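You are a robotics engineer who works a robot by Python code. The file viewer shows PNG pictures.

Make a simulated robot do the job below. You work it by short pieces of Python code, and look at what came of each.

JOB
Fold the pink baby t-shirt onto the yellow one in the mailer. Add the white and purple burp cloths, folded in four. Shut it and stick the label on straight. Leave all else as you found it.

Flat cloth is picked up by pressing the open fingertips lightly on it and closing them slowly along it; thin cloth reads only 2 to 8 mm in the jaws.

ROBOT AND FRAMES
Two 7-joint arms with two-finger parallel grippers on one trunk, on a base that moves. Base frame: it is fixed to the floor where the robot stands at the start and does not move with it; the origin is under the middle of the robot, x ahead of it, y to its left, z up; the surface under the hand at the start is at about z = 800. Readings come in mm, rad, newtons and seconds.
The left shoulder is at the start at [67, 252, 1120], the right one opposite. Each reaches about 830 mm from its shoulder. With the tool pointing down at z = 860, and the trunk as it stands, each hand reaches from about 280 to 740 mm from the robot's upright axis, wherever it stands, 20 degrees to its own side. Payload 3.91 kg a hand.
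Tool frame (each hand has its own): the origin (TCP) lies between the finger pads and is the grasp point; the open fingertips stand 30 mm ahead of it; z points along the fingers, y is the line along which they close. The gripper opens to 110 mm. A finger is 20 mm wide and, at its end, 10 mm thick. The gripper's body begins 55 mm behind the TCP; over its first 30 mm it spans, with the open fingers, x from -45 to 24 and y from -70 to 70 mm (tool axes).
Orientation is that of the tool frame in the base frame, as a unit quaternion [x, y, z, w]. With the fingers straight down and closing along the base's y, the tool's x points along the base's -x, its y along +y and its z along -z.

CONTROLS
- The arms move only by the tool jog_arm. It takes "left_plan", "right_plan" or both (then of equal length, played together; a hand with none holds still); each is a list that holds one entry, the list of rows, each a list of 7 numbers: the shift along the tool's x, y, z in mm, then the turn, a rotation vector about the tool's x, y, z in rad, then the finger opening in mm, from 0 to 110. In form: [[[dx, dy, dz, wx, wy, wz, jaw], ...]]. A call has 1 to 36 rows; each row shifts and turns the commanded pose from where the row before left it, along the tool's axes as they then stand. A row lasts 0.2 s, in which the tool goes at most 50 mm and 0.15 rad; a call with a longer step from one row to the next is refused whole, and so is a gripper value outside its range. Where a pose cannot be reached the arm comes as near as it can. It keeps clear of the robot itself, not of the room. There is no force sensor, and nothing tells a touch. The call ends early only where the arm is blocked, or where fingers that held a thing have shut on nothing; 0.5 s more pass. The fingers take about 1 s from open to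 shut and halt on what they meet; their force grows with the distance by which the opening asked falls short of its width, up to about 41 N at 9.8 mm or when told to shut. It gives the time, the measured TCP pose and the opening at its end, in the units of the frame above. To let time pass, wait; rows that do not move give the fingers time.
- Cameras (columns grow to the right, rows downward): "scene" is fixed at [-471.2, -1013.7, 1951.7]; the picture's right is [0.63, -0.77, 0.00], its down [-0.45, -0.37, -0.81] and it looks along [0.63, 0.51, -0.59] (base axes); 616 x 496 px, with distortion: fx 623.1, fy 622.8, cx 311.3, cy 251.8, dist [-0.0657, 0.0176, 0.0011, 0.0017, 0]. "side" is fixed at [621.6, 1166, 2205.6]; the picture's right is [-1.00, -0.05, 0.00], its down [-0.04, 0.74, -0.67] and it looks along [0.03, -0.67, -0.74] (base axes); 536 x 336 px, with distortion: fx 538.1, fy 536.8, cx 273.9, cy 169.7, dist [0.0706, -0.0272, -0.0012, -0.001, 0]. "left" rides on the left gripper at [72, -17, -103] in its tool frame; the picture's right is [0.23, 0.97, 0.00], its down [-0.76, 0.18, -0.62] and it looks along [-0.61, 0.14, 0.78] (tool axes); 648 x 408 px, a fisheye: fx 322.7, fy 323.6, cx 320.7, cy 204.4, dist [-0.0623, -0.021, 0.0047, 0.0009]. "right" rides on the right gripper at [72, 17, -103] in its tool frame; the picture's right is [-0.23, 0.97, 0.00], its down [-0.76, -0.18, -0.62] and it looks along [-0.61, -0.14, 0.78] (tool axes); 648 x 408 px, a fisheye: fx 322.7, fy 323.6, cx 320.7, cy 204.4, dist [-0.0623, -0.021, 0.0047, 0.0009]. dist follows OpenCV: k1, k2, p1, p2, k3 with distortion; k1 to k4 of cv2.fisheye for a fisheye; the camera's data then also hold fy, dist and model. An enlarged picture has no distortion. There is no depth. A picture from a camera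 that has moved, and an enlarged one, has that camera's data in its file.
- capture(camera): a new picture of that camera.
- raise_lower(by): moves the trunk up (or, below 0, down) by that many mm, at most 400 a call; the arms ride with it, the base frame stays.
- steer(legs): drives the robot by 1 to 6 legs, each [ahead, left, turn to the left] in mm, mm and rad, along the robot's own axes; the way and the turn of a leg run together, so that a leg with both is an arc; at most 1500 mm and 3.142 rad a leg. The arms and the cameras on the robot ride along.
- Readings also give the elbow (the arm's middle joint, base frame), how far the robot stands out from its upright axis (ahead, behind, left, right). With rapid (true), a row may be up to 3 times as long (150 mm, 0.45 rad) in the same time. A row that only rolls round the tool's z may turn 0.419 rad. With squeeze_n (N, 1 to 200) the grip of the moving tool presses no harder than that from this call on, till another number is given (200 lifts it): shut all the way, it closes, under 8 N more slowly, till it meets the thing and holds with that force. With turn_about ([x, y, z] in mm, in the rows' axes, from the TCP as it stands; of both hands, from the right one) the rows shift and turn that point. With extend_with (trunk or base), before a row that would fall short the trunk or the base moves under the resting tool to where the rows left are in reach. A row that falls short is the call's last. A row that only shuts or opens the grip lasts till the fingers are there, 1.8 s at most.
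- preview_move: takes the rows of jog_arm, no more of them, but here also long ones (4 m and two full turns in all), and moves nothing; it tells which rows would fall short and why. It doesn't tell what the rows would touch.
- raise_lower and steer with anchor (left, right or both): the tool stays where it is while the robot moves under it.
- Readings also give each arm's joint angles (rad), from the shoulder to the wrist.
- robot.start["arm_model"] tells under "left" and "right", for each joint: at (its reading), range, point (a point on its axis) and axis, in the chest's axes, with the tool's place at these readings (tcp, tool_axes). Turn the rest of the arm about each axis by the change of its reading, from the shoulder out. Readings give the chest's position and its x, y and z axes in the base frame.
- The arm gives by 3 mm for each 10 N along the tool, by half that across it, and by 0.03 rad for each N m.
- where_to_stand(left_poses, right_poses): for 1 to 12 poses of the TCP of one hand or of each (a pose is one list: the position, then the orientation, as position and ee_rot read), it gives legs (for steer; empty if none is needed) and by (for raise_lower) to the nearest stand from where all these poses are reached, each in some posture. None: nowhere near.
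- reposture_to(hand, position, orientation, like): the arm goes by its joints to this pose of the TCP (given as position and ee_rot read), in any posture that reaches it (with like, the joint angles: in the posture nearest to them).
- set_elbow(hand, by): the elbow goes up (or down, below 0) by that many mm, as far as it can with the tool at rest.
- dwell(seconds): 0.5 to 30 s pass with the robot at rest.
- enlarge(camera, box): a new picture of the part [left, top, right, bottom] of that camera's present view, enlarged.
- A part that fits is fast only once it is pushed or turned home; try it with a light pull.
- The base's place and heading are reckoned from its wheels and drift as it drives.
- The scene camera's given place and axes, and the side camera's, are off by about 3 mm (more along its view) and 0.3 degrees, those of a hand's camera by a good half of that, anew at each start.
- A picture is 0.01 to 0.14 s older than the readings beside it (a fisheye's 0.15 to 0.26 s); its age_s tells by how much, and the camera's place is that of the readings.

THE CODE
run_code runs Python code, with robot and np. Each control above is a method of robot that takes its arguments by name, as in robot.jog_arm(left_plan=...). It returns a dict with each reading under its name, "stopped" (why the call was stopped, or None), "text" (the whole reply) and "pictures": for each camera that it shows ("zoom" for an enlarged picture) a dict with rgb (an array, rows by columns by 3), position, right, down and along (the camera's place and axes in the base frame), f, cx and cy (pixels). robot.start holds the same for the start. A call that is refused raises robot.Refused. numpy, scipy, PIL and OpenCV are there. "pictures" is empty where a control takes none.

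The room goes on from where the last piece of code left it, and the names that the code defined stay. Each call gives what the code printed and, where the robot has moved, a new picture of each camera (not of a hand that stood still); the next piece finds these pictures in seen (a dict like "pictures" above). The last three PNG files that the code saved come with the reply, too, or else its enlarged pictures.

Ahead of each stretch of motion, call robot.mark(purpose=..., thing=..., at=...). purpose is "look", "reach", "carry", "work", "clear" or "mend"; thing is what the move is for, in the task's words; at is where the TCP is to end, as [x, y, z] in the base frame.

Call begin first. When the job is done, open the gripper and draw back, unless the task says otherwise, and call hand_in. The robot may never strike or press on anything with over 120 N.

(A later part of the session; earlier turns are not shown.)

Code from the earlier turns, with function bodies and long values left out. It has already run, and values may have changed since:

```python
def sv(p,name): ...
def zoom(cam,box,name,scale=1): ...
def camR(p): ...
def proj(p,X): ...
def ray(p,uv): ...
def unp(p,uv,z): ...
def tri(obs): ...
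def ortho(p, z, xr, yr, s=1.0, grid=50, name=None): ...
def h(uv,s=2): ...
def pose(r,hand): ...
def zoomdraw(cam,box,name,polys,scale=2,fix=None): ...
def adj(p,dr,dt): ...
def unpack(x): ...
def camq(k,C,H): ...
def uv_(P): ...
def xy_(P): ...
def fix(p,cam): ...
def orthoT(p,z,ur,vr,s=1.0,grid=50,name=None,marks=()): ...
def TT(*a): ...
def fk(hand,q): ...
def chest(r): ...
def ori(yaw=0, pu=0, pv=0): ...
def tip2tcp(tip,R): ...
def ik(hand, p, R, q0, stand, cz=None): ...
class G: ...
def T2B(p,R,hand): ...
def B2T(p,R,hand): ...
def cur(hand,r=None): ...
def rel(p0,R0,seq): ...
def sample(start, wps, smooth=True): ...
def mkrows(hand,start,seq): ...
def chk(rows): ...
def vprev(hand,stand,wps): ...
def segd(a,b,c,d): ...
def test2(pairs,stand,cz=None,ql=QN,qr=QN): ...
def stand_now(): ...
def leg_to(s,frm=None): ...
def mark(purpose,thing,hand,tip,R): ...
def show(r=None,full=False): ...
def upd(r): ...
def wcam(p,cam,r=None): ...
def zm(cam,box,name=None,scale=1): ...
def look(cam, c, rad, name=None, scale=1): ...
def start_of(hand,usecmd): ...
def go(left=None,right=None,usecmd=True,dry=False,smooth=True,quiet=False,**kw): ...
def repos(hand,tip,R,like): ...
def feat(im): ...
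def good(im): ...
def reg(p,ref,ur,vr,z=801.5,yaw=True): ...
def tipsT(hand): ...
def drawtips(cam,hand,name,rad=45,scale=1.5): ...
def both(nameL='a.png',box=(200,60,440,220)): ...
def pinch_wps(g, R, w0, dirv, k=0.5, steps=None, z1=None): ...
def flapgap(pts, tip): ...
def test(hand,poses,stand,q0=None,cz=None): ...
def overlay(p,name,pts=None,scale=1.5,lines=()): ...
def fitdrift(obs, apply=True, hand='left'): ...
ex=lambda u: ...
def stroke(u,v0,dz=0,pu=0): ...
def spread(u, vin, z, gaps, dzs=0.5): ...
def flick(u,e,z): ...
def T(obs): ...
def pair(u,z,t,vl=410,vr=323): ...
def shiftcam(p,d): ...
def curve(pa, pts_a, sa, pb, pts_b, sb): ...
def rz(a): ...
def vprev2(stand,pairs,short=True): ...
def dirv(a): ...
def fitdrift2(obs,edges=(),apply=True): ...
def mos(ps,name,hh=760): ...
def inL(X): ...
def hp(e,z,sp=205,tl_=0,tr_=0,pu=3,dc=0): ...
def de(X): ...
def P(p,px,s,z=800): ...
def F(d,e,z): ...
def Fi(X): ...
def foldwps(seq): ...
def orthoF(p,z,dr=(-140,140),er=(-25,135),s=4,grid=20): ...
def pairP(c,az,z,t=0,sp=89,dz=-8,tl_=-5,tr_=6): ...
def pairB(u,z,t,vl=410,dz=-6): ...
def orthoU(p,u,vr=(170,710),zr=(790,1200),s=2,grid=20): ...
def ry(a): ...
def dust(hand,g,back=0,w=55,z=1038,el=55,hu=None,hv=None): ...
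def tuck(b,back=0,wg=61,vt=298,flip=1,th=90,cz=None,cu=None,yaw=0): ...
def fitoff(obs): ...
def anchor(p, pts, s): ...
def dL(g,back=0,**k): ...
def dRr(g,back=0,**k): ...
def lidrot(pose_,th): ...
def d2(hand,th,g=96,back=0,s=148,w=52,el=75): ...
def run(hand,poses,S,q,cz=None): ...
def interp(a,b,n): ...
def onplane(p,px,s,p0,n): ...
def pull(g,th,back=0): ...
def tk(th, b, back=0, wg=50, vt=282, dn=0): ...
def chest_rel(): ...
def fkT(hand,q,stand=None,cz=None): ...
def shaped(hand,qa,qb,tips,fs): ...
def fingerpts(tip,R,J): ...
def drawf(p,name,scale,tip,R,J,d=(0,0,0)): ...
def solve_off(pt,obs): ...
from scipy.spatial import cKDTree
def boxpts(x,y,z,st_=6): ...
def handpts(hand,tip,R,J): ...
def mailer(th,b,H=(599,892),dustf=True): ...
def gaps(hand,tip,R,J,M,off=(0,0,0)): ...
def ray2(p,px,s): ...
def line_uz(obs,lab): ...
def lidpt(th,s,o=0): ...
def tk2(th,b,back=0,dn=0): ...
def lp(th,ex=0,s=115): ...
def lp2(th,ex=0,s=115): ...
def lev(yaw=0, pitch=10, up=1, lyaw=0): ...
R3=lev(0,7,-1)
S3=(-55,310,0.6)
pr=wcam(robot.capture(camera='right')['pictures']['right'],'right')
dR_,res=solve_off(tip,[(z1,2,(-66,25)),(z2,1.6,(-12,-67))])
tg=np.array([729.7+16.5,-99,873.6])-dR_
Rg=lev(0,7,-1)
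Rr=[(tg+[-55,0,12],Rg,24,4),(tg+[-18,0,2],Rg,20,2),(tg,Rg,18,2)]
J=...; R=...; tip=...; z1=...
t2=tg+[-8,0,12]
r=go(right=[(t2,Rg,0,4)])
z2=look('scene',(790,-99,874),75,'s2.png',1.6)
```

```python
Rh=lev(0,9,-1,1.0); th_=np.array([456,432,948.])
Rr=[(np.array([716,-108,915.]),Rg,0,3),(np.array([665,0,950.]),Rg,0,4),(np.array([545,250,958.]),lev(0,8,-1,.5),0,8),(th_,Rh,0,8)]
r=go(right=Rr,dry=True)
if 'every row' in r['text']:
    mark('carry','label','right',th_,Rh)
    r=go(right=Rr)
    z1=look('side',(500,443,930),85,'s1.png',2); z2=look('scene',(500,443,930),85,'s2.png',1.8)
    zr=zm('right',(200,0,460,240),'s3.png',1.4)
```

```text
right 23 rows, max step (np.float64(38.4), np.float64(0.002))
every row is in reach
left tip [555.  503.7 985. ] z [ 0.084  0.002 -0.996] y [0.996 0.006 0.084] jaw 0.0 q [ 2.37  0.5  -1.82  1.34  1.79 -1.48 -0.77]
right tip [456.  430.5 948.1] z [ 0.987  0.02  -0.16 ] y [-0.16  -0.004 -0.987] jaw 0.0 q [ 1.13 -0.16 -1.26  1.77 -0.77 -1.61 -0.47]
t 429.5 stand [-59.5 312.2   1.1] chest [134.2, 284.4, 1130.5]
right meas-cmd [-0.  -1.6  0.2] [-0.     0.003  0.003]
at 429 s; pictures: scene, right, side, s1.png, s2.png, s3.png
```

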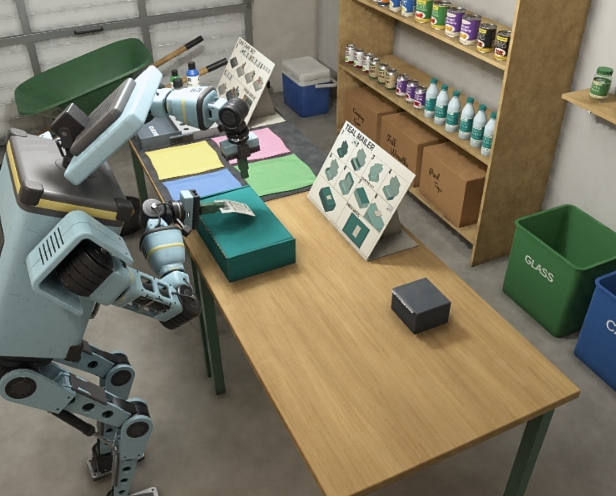

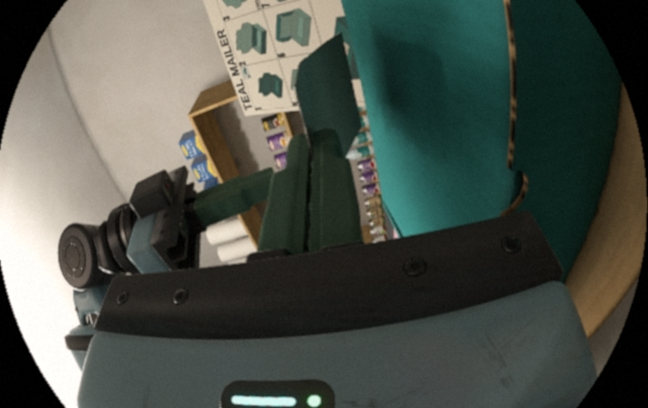

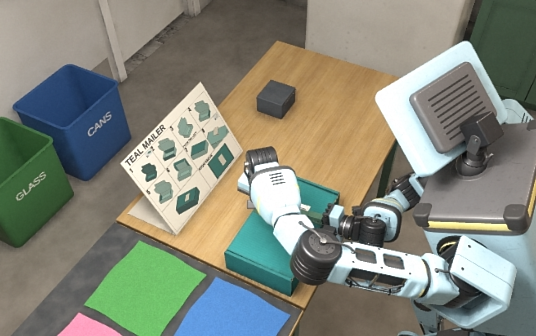

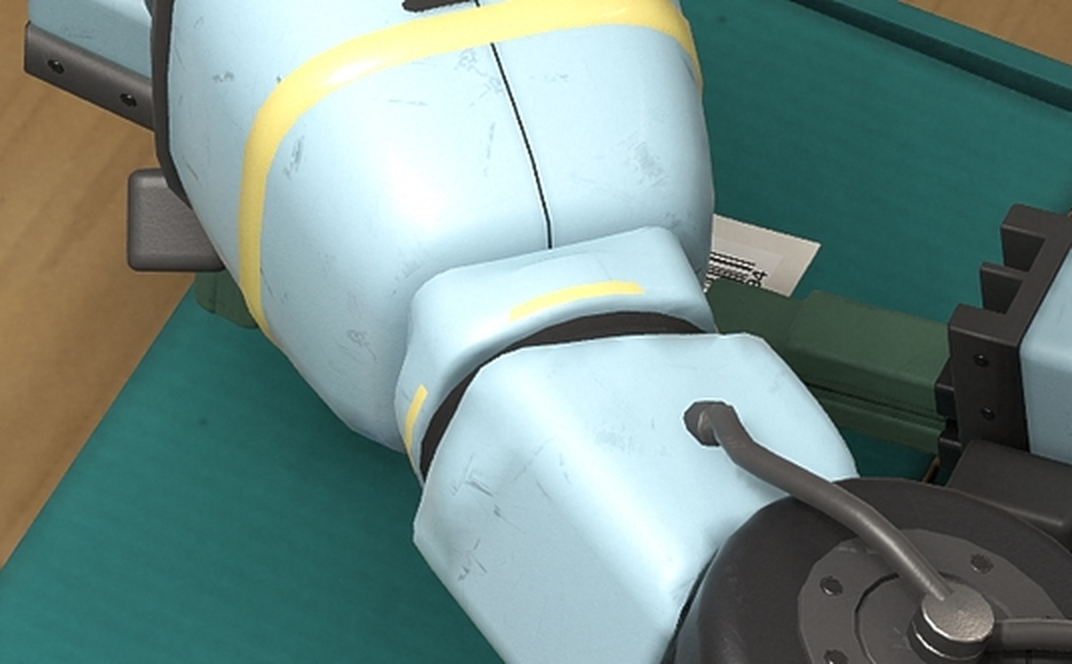

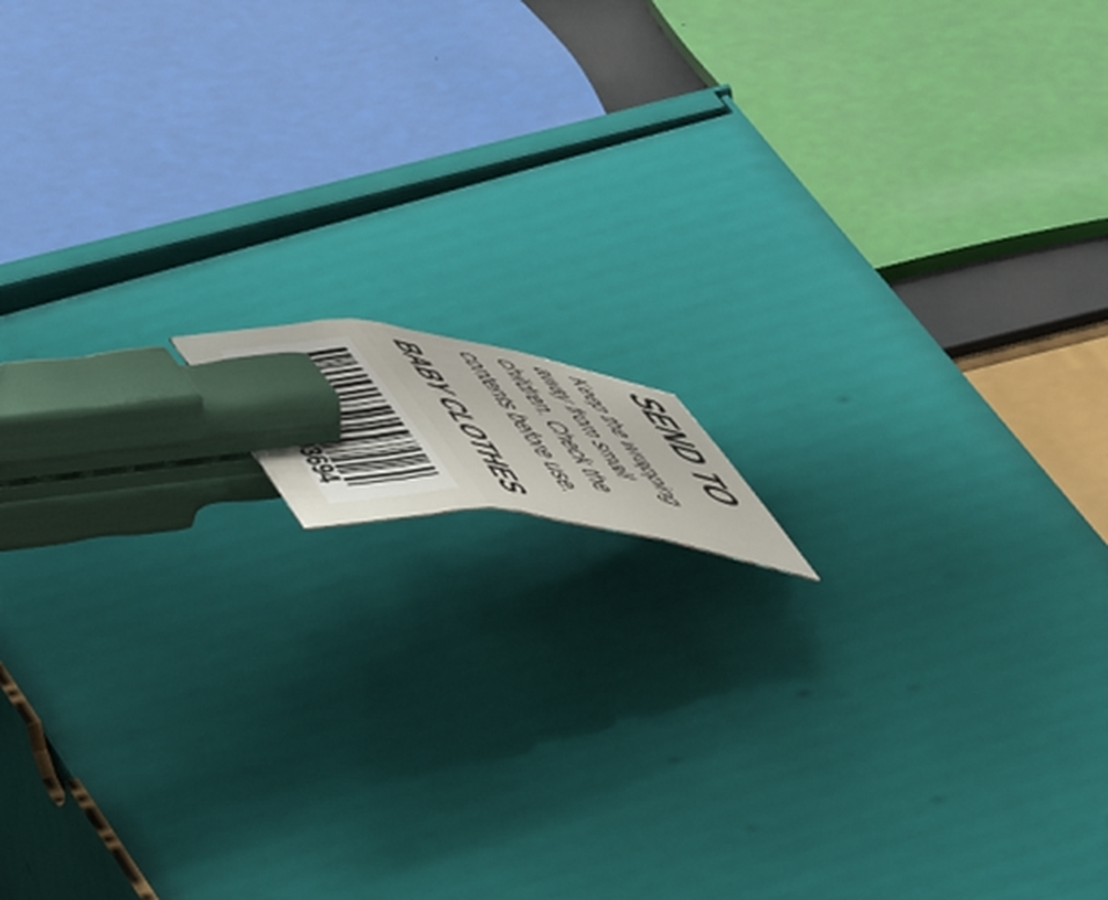

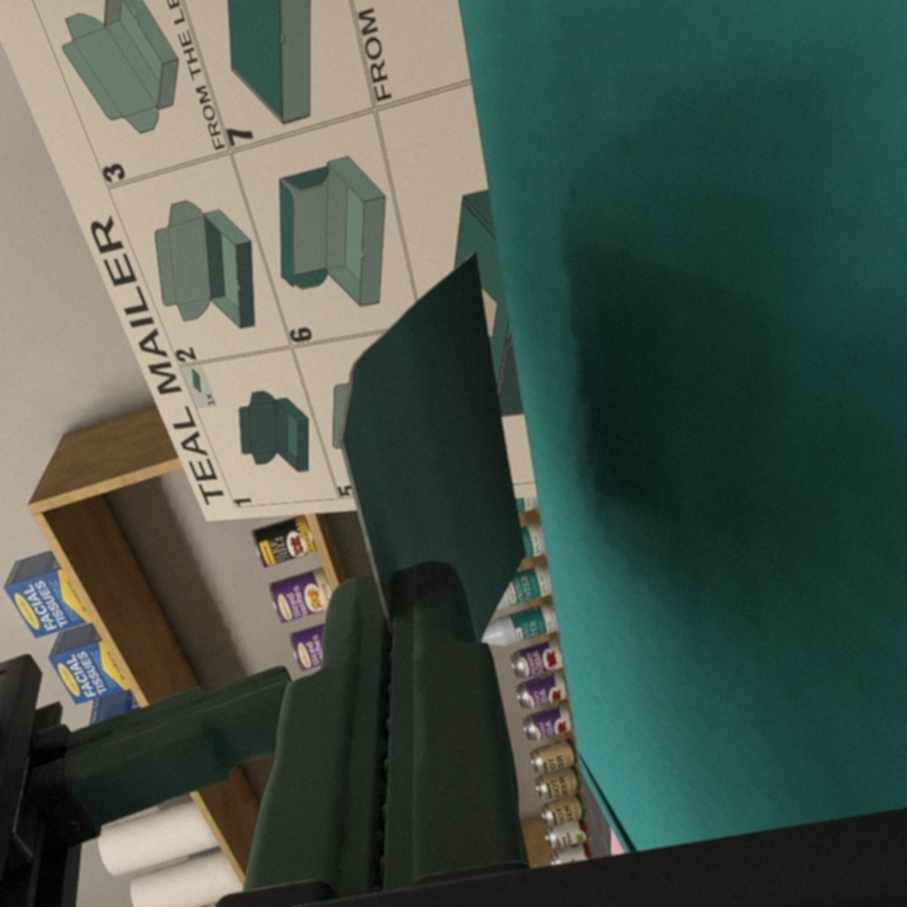

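```python
sB=zm('scene',(180,175,305,290),'s1.png',2.4)
pl=wcam(robot.capture(camera='left')['pictures']['left'],'left'); mos([pl],'s2.png',816)
zl=zm('left',(130,60,360,260),'s3.png',1.6)
```

```text
[(2.0, 1296)]
at 429 s; pictures: s1.png, s2.png, s3.png
```

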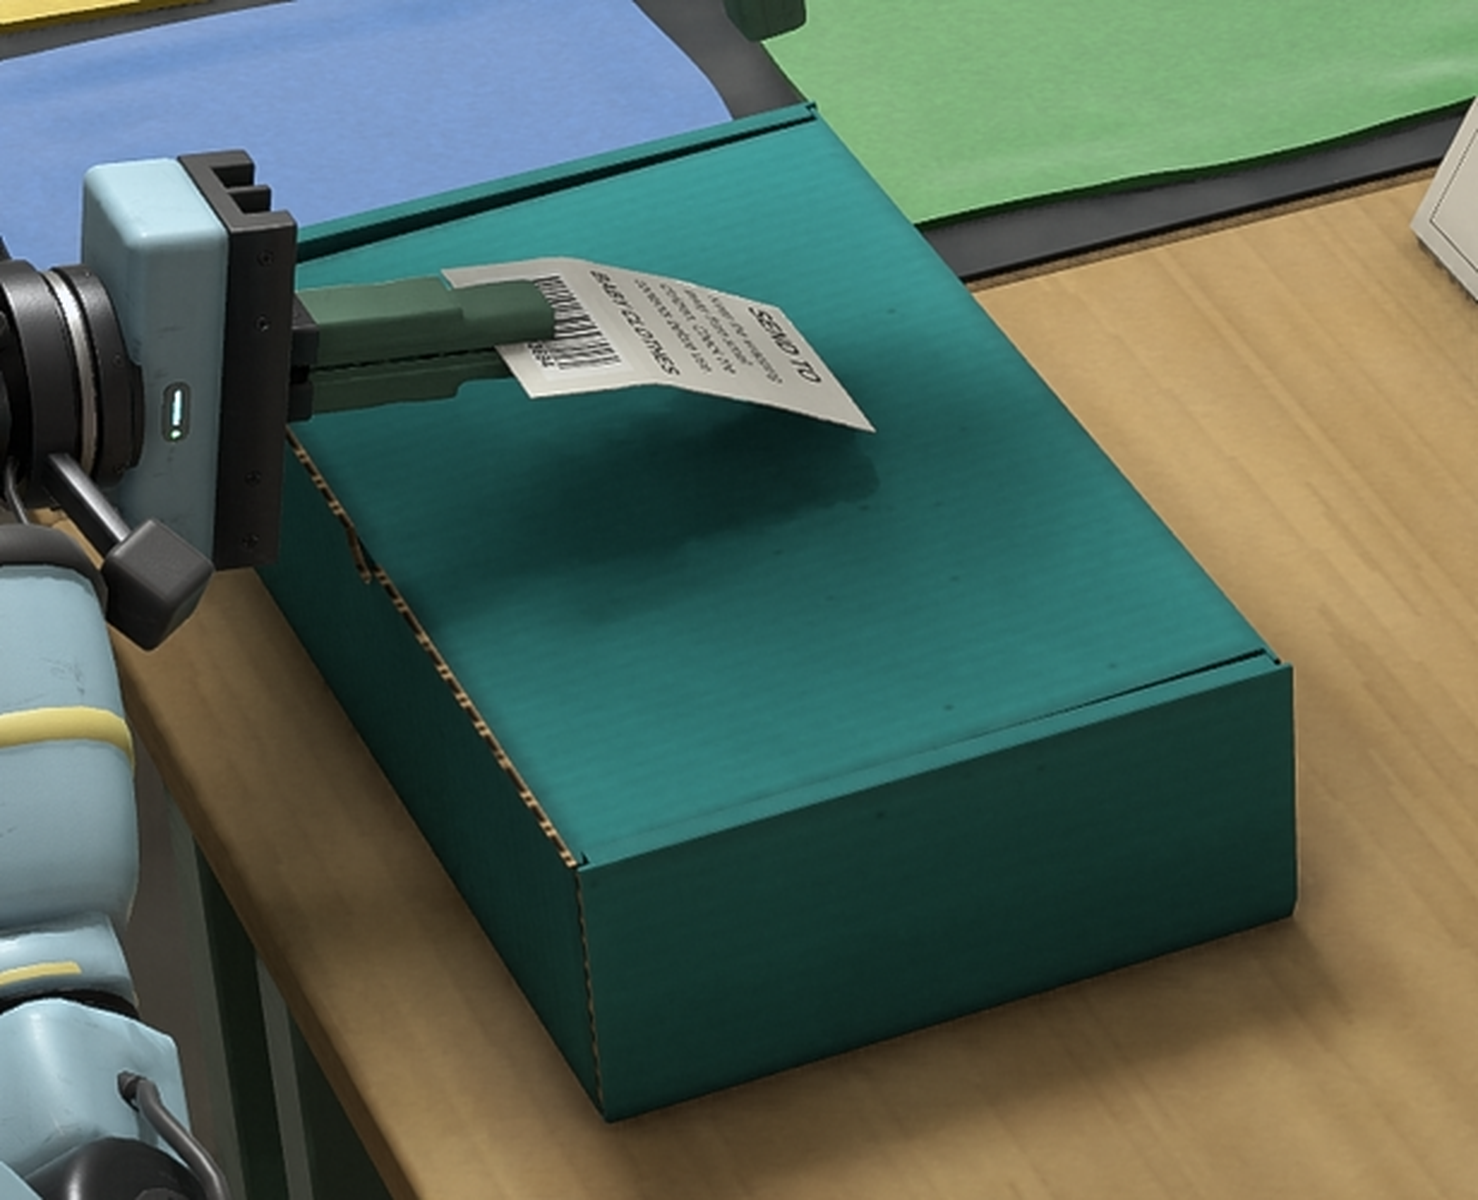

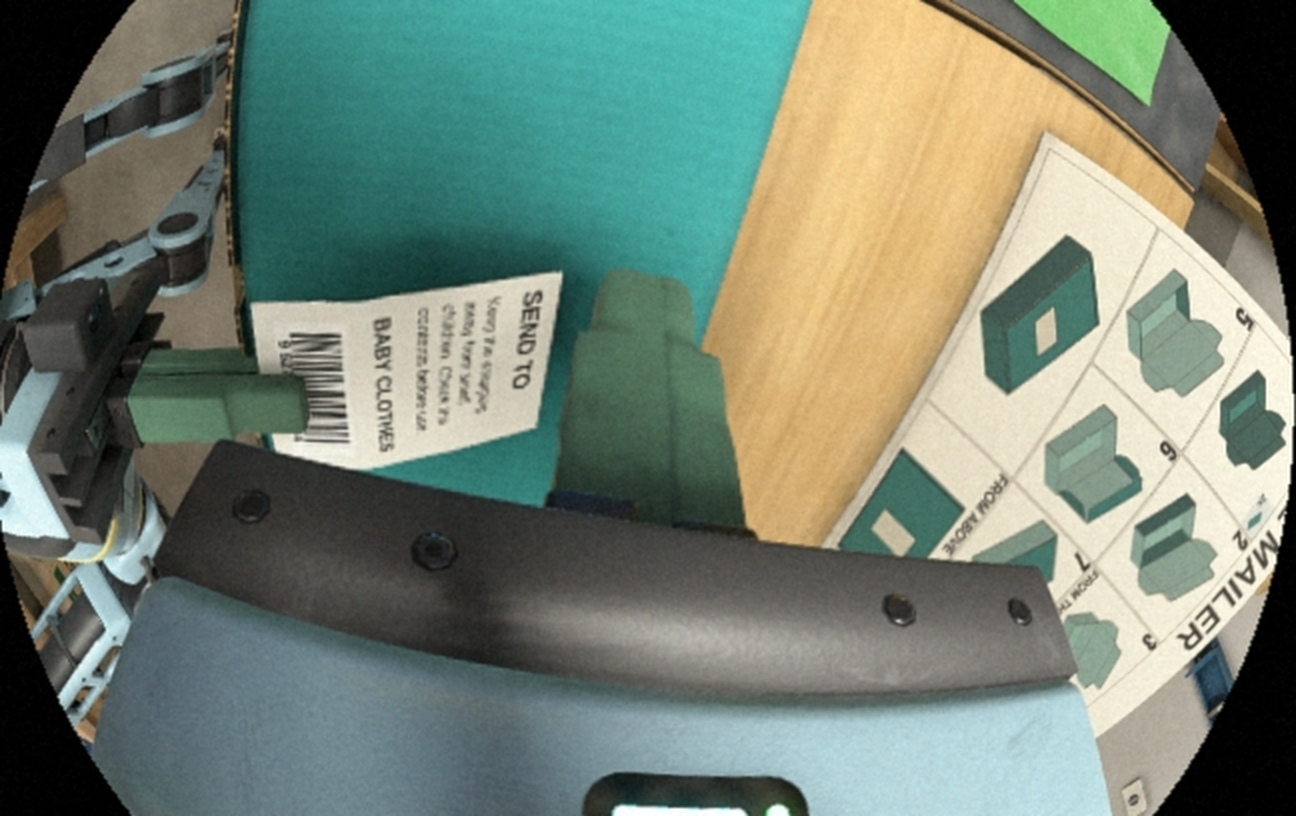

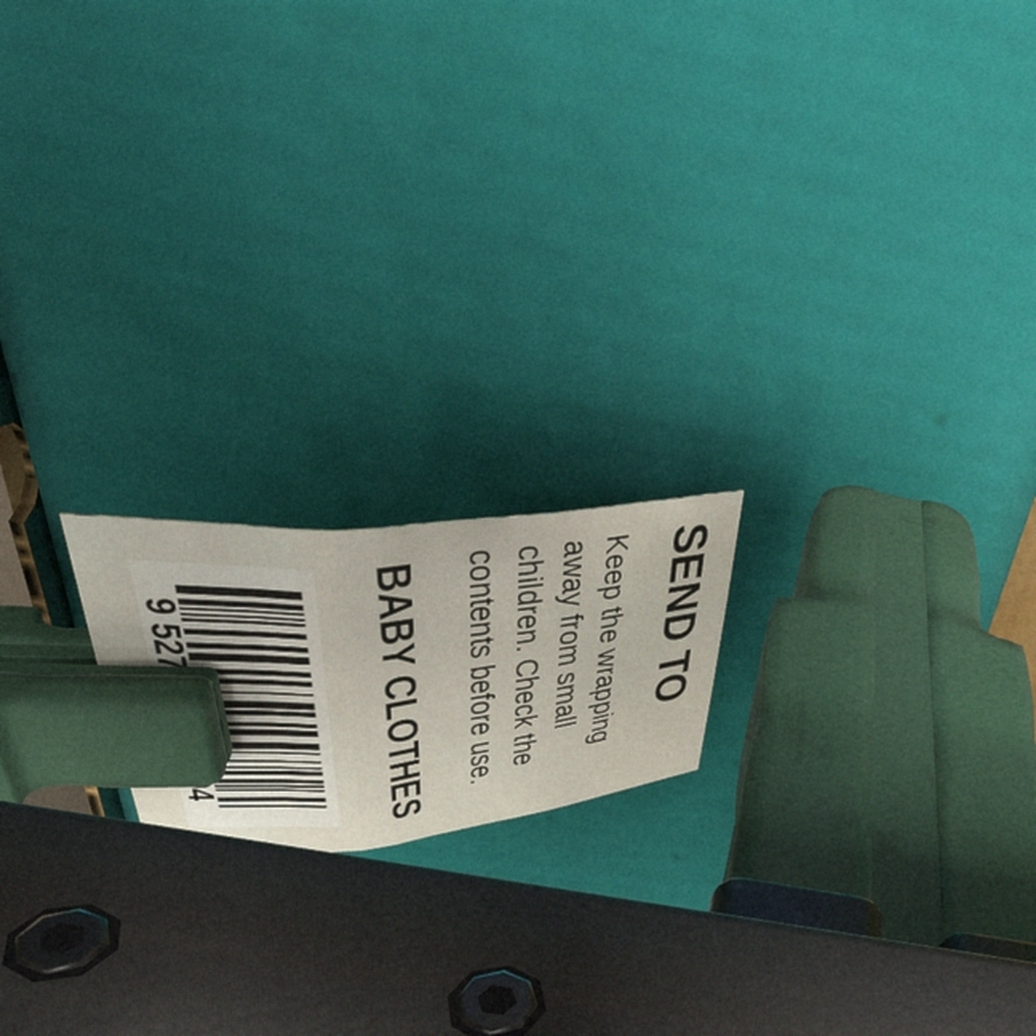

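```python
bx={n:P(sB,px,2.4,890.3) for n,px in(('fr',(578,870)),('br',(1293,666)),('bl',(815,102)))}
bx['fr0']=P(sB,(608,1122),2.4,799); bx['br0']=P(sB,(1295,915),2.4,799)
print({k:v.round(1) for k,v in bx.items()})
ang=lambda a,b: np.degrees(np.arctan2((b-a)[1],(b-a)[0]))
print('yaw right side',ang(bx['fr'],bx['br']),ang(bx['fr0'],bx['br0']),'back',ang(bx['br'],bx['bl'])-90)
f1,f2=P(sB,(608,1122),2.4,799),P(sB,(258,572),2.4,799); print('front bottom',ang(f1,f2)-90)
h1,h2=P(sB,(1262,650),2.4,890),P(sB,(818,114),2.4,890); print('hinge',ang(h1,h2)-90,h1.round(1),h2.round(1))
ctr=(bx['fr']+bx['bl'])/2; print('centre',ctr.round(1))
X,res=tri([(z1,h((821,243),2)),(z2,h((304,528),1.8))]); nr=uv_(X); print('nr',nr.round(1),res)
nl=P(z2,(171,337),1.8,nr[2]); print('nl',nl.round(1),np.linalg.norm(nl-nr).round(1),'yaw',ang(nr,nl)-90)
ax=rz(ang(nr,nl)-90)@np.array([0,1.,0])
fr=onplane(z2,(820,580),1.8,nr,ax); fl=onplane(z2,(675,393),1.8,nl,ax); print('fr',fr.round(1),'fl',fl.round(1),'yaw far',ang(P(z2,(820,580),1.8,fr[2]),P(z2,(675,393),1.8,fr[2]))-90)
k1=onplane(z2,(490,507),1.8,nr,ax); print('knee',k1.round(1))
print('left cam: nl',P(zl,(60,514),1.6,nl[2]-2).round(1),'fl',P(zl,(743,491),1.6,fl[2]-2).round(1),'fr',P(zl,(698,770),1.6,fr[2]-2).round(1))
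a,b=P(zl,(743,491),1.6,fl[2]-2),P(zl,(698,770),1.6,fr[2]-2); print('left cam far-edge yaw',ang(b,a)-90,'side yaw',ang(P(zl,(60,514),1.6,nl[2]-2),a))
a,b=P(pl,(812,0),2,888),P(pl,(702,345),2,888); print('left cam hinge yaw',ang(b,a)-90,a.round(1),b.round(1))
print('notch',P(zl,(15,425),1.6,888).round(1),P(zl,(20,525),1.6,880).round(1))
print('right tip true-told', (nr+nl)/2-(cur('right')[0]-17.5*cur('right')[1][:,2]))
```

```text
{'fr': array([396.5, 261.5, 890.3]), 'br': array([612.3, 264.1, 890.3]), 'bl': array([605.2, 622.5, 890.3]), 'fr0': array([398.3, 264.4, 799. ]), 'br0': array([612.5, 267.1, 799. ])}
yaw right side 0.6753852610134978 0.7384211557499841 back 1.1357125393667076
front bottom 1.1640246498575095
hinge 0.7355364740573265 [607.9 275.6 890. ] [603.5 615.3 890. ]
centre [500.9 442.  890.3]
nr [437.4 400.9 951.5] [0.4 0.4]
nl [436.4 478.3 951.5] 77.4 yaw 0.7383485266198164
fr [540.8 402.3 909.2] fl [539.8 479.7 909.6] yaw far 0.5903427343808403
knee [474.4 401.4 945.4]
left cam: nl [436.8 467.7 949.5] fl [541.6 470.3 907.6] fr [542.7 394.7 907.2]
left cam far-edge yaw 0.8517198629037921 side yaw 1.403448228261264
left cam hinge yaw 0.6219676544252053 [606.  591.4 888. ] [607.7 436.9 888. ]
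notch [398.8 446.6 888. ] [390.3 417.5 880. ]
right tip true-told [-1.7452  9.5039  0.5978]
at 429 s; pictures: none, as the robot has not moved
```

```python
c0=np.array([456,432,948.])  # commanded now
def rl(du,dz): return (c0+[du,1.8+du*0.015,dz],Rh)
Rq=ori(-90,2,0)
Rr=[(*rl(19,-12),0,3),(*rl(19,-20.2),0,2),(*rl(15.1,-28.2),0,2),(*rl(12.4,-36.2),0,2),(*rl(11.3,-44),0,2),(*rl(11.3,-44),0,4)]
pf=np.array([542.5,434,884.3])
L=[(np.array([552,455,965.]),Rq,0,5),(np.array([544,435,925.]),Rq,0,4),(np.array([542.7,434,903.]),Rq,0,2),(pf,Rq,0,4)]
sl=sample(start_of('left',True),L); sr=sample(start_of('right',True),Rr)
for a,b in zip(sl,sr):
    A=np.vstack(list(handpts('left',*a).values())); B=np.vstack(list(handpts('right',*b).values())); print(a[0].round(),b[0].round(),cKDTree(A).query(B)[0].min().round())
r=go(left=L,right=Rr,dry=True)
if 'every row' in r['text']:
    mark('carry','label','right',*rl(11.3,-44))
    r=go(left=L,right=Rr)
    z2=look('scene',(500,443,900),85,'s1.png',1.8)
    pl=wcam(robot.capture(camera='left')['pictures']['left'],'left'); mos([pl],'s2.png',816)
    zr=zm('right',(200,0,460,240),'s3.png',1.4)
```

```text
[554. 493. 984.] [465. 433. 944.] 92.0
[554. 481. 980.] [472. 434. 940.] 81.0
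[553. 471. 976.] [475. 434. 936.] 75.0
[553. 462. 971.] [475. 434. 932.] 73.0
[552. 455. 965.] [475. 434. 928.] 71.0
[550. 448. 957.] [473. 434. 924.] 70.0
[548. 442. 947.] [471. 434. 920.] 68.0
[546. 437. 936.] [470. 434. 916.] 65.0
[544. 435. 925.] [468. 434. 912.] 62.0
[543. 434. 913.] [468. 434. 907.] 60.0
[543. 434. 903.] [467. 434. 904.] 57.0
[543. 434. 896.] [467. 434. 904.] 56.0
[543. 434. 890.] [467. 434. 904.] 54.0
[543. 434. 886.] [467. 434. 904.] 50.0
[543. 434. 884.] [467. 434. 904.] 49.0
left 15 rows, max step (np.float64(12.5), np.float64(0.01))
right 15 rows, max step (np.float64(10.3), np.float64(0.0))
every row is in reach
left tip [543.4 433.  886.7] z [ 0.035 -0.001 -0.999] y [0.999 0.    0.035] jaw 0.0 q [ 2.2   0.35 -1.84  1.31  1.73 -1.37 -0.66]
right tip [467.9 432.8 904. ] z [ 0.987  0.021 -0.16 ] y [-0.16  -0.007 -0.987] jaw 0.0 q [ 1.09 -0.13 -1.28  1.67 -0.8  -1.51 -0.37]
t 433.0 stand [-59.5 312.2   1.1] chest [133.6, 284.4, 1131.3]
left meas-cmd [ 0.9 -1.   2.4] [-0.001 -0.     0.   ]
right meas-cmd [ 0.6 -1.3  0.1] [-0.004  0.004  0.004]
[(2.0, 1296)]
at 433 s; pictures: scene, right, left, side, s1.png, s2.png, s3.png
```

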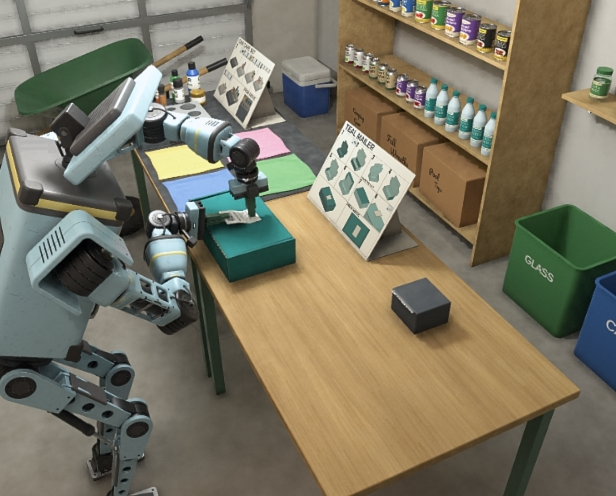

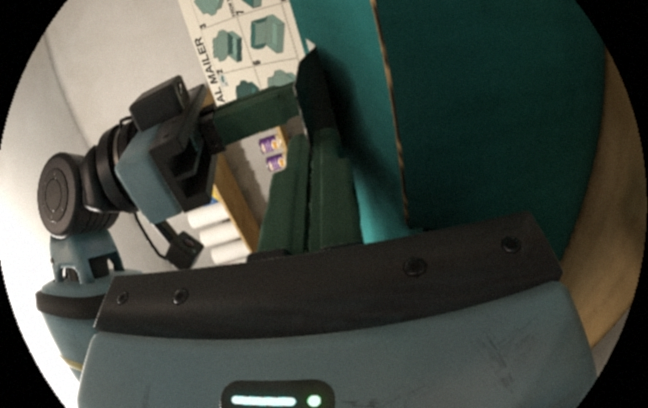

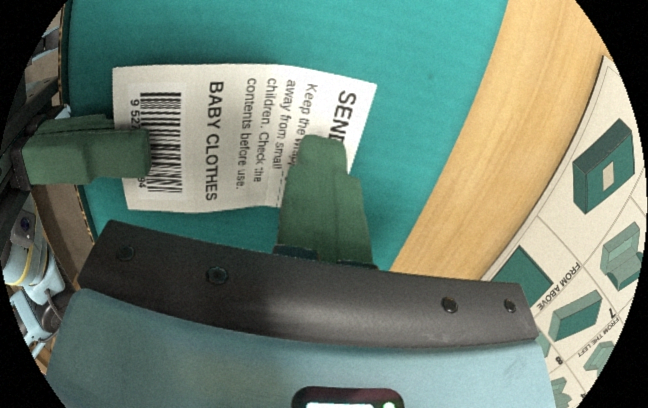

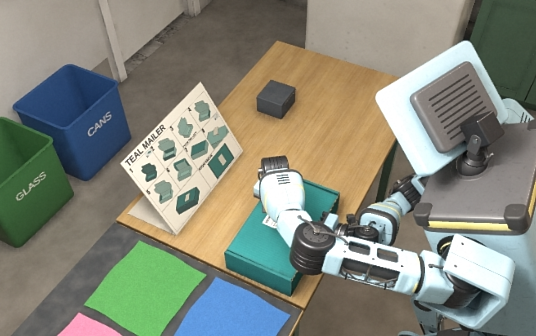

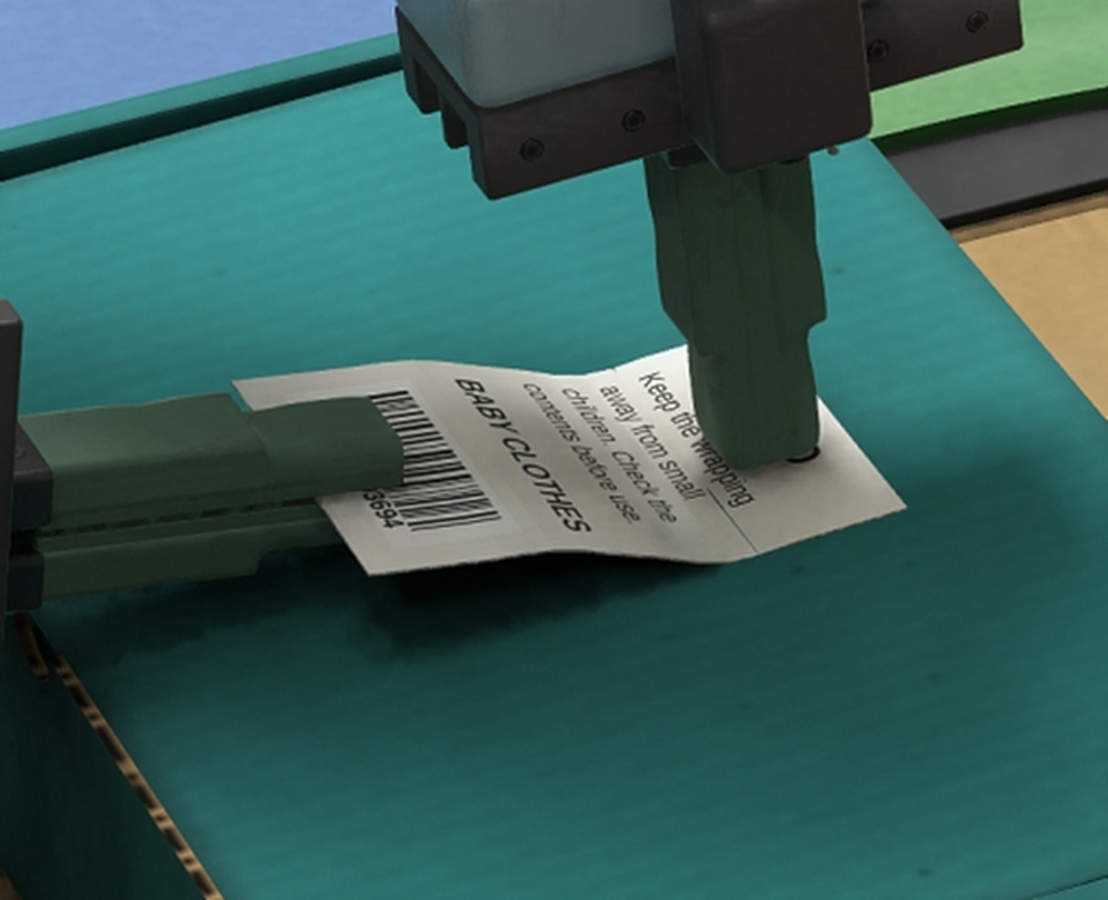

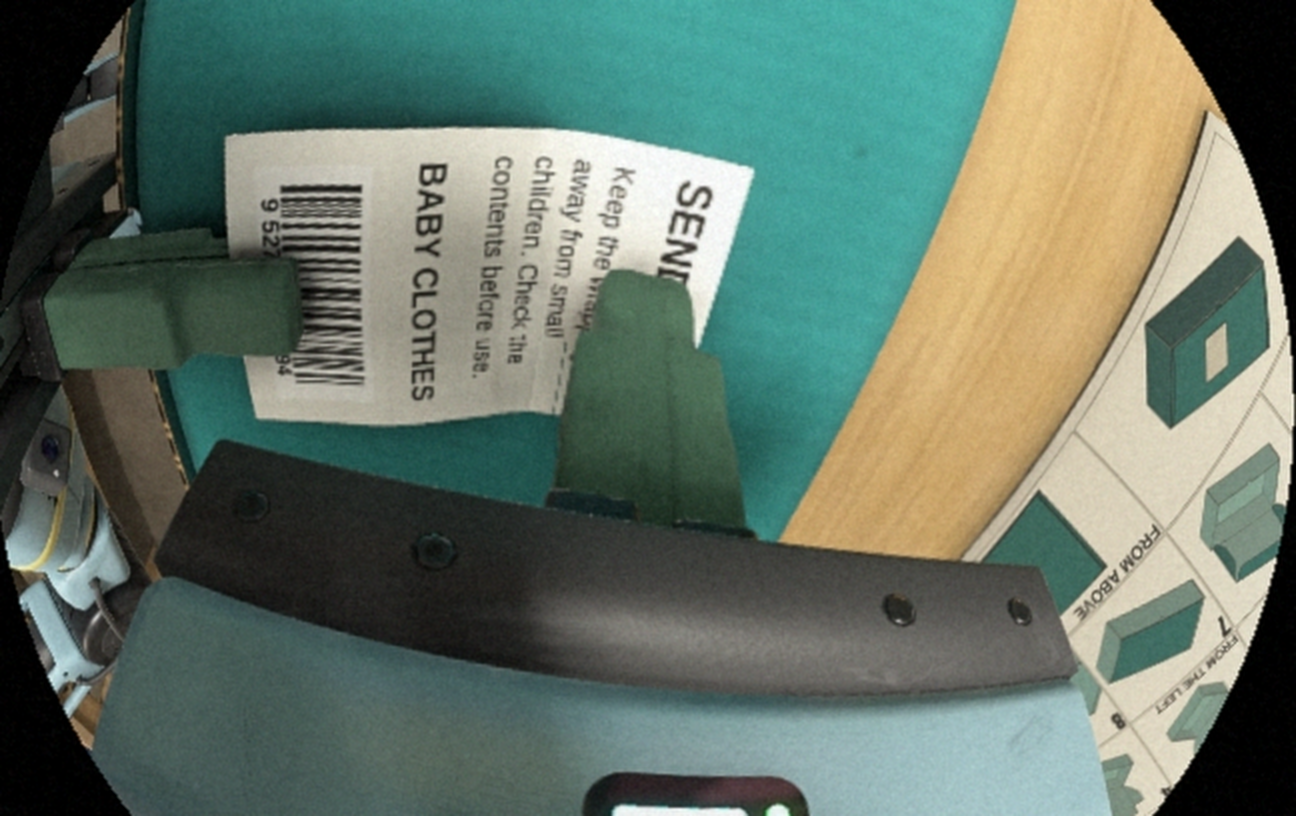

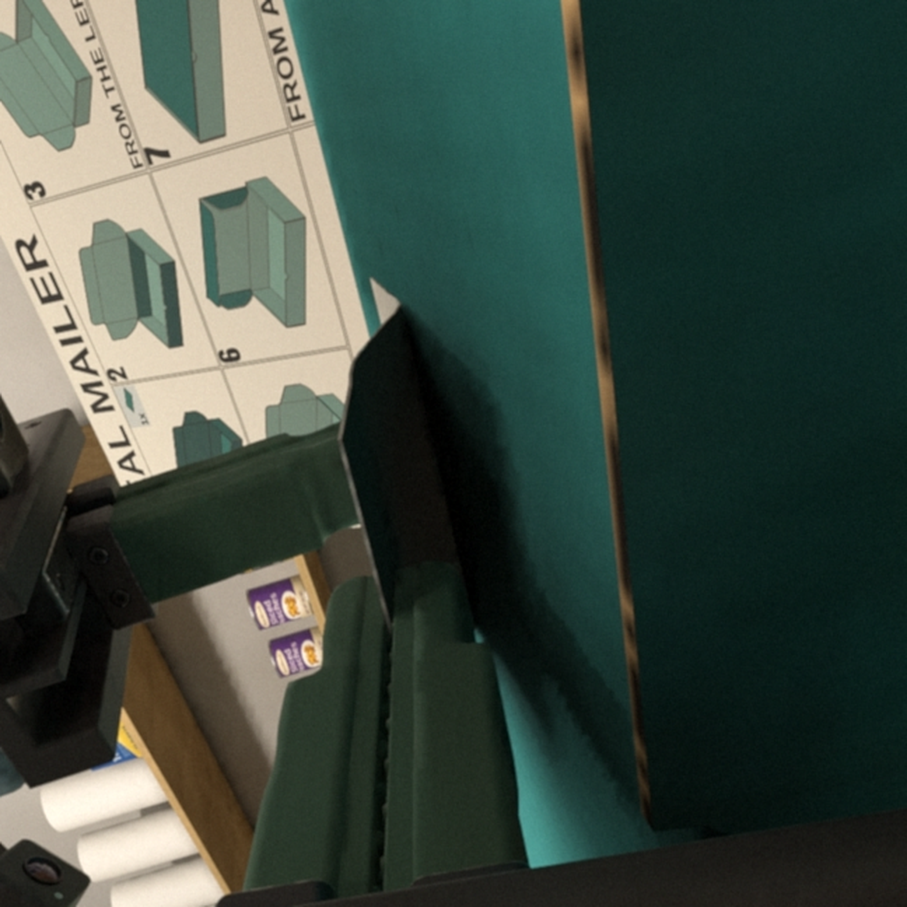

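```python
fr=P(z2,(906,509),1.8,889.3); j1=P(z2,(757,553),1.8,888.2); j2=P(z2,(612,368),1.8,888.2); nr=P(z2,(369,576),1.8,907.2); nl=P(z2,(232,381),1.8,907.2)
print(fr.round(1),j1.round(1),j2.round(1),nr.round(1),nl.round(1),'yaw joint',ang(j1,j2)-90,'near',ang(nr,nl)-90,'side',ang(nr,fr))
a,b=P(pl,(754,168),2,886.5),P(pl,(697,342),2,886.5); c,d_=P(pl,(1015,0),2,888),P(pl,(782,538),2,888)
print('left cam far edge',a.round(1),b.round(1),ang(b,a)-90,'hinge',c.round(1),d_.round(1),ang(d_,c)-90)
zl=zm('left',(230,40,400,230),'s3.png',1.6); z3=look('scene',(530,443,890),45,'s1.png',1.8)
```

```text
[559.8 405.4 889.3] [528.4 405.2 888.2] [526.6 480.8 888.2] [449.3 403.1 907.2] [448.3 480.6 907.2] yaw joint 1.3068319267328832 near 0.7767038264541242 side 1.168281766757423
left cam far edge [559.7 473.3 886.5] [559.7 426.9 886.5] -0.019465607629868487 hinge [606.8 538.2 888. ] [608.3 361.2 888. ] 0.4849232393382721
at 433 s; pictures: s3.png, s1.png
```

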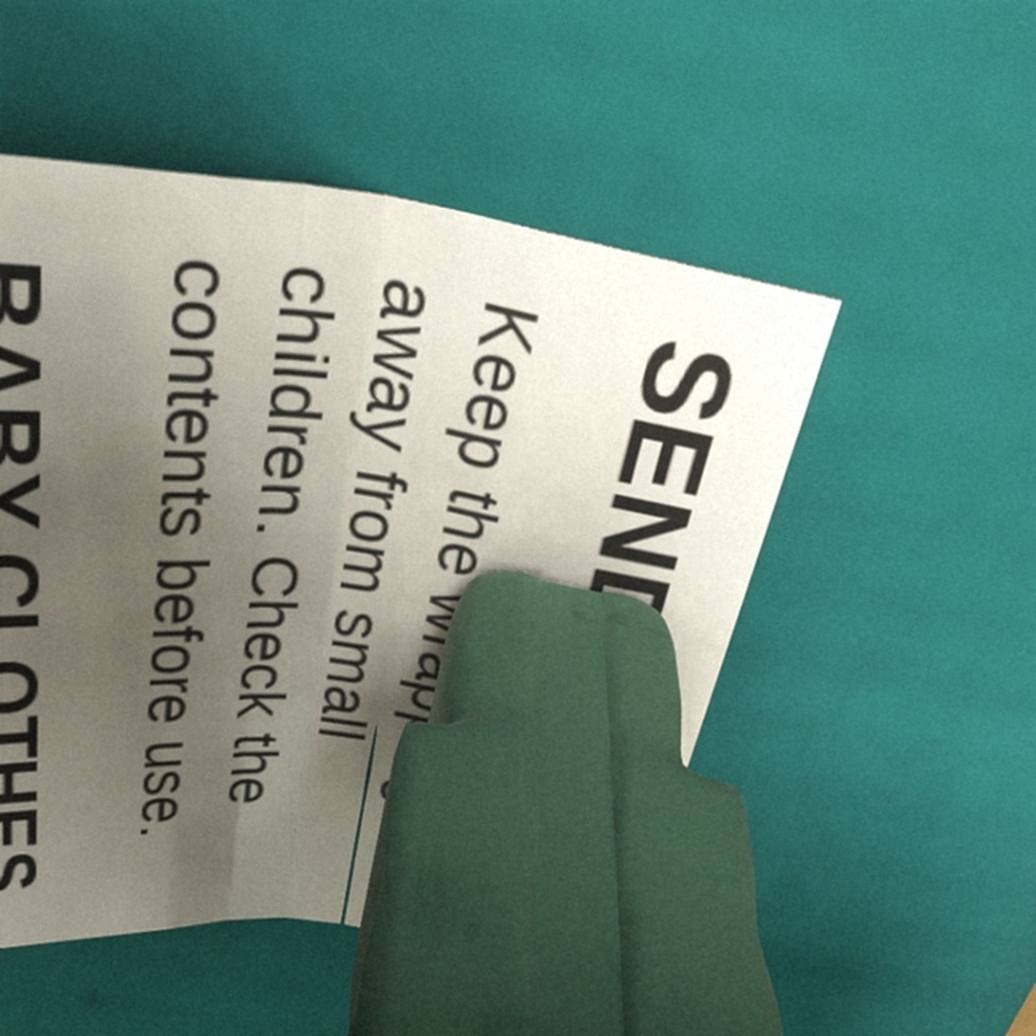

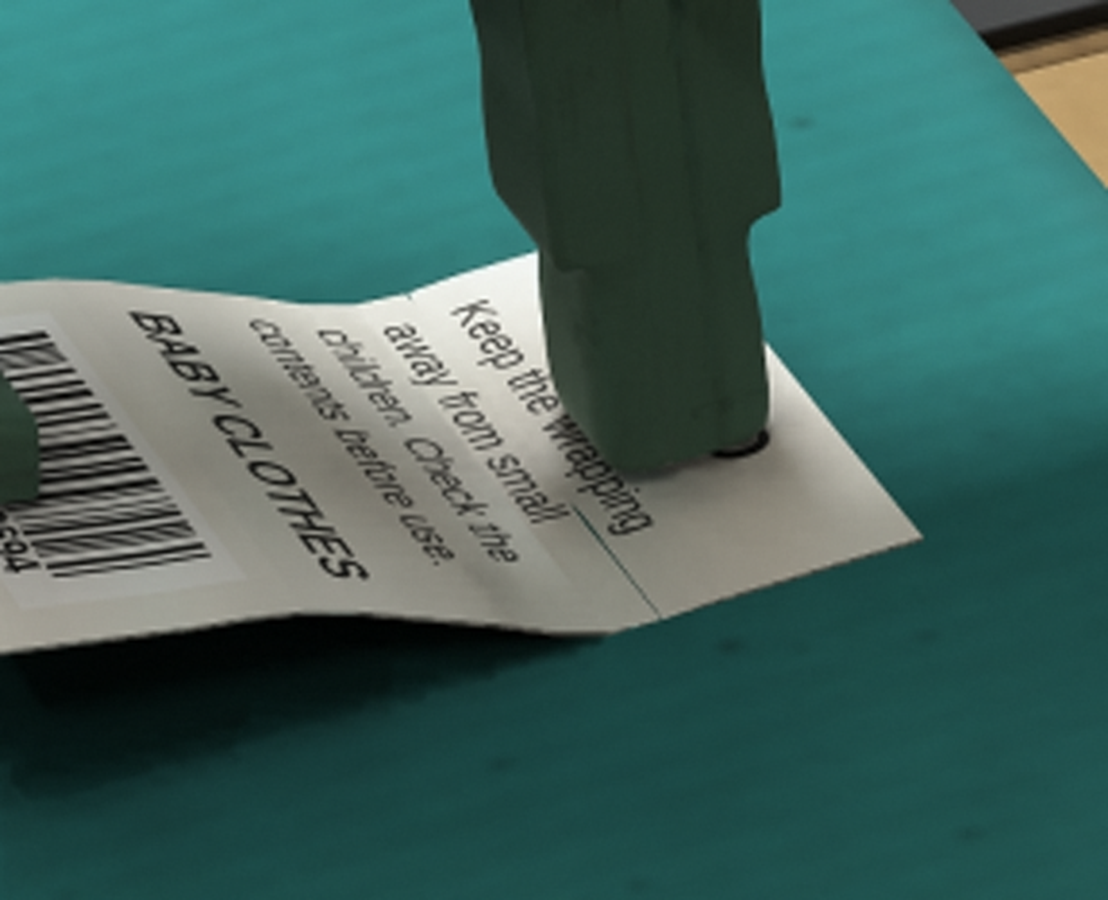

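```python
t0,R0=start_of('right',True)[:2]
Rr=[(t0,R0,8,1),(t0-34*R0[:,2],R0,10,4),(np.array([415,395,935.]),R0,20,3),(np.array([425,290,960.]),R0,40,5)]
r=go(right=Rr,dry=True)
print([min(gaps('right',a,b,c,boxpts((393,612),(263,622),(799,890.5),3),(-2,9.5,.6)).values()) for a,b,c in sample(start_of('right',True),Rr)])
if 'every row' in r['text']:
    mark('clear','label','right',*Rr[-1][:2])
    r=go(right=Rr)
    z2=look('scene',(500,443,900),85,'s1.png',1.8)
    pl=wcam(robot.capture(camera='left')['pictures']['left'],'left'); mos([pl],'s2.png',816)
```

```text
right 13 rows, max step (np.float64(25.8), np.float64(0.0))
every row is in reach
[0, 0, 1, 1, 2, 6, 15, 24, 28, 31, 34, 36, 37]
left tip [543.3 433.1 886.6] z [ 0.034  0.002 -0.999] y [0.999 0.    0.034] jaw 0.0 q [ 2.2   0.35 -1.84  1.31  1.73 -1.37 -0.66]
right tip [424.6 289.3 960.5] z [ 0.987  0.019 -0.157] y [-0.157 -0.004 -0.988] jaw 40.1 q [ 1.05  0.22 -1.21  2.28 -0.72 -1.68 -0.57]
t 436.4 stand [-59.5 312.2   1.1] chest [133.8, 284.5, 1130.4]
right meas-cmd [-0.4 -0.8  0.5] [-0.001  0.     0.002]
[(2.0, 1296)]
at 436 s; pictures: scene, right, side, s1.png, s2.png
```

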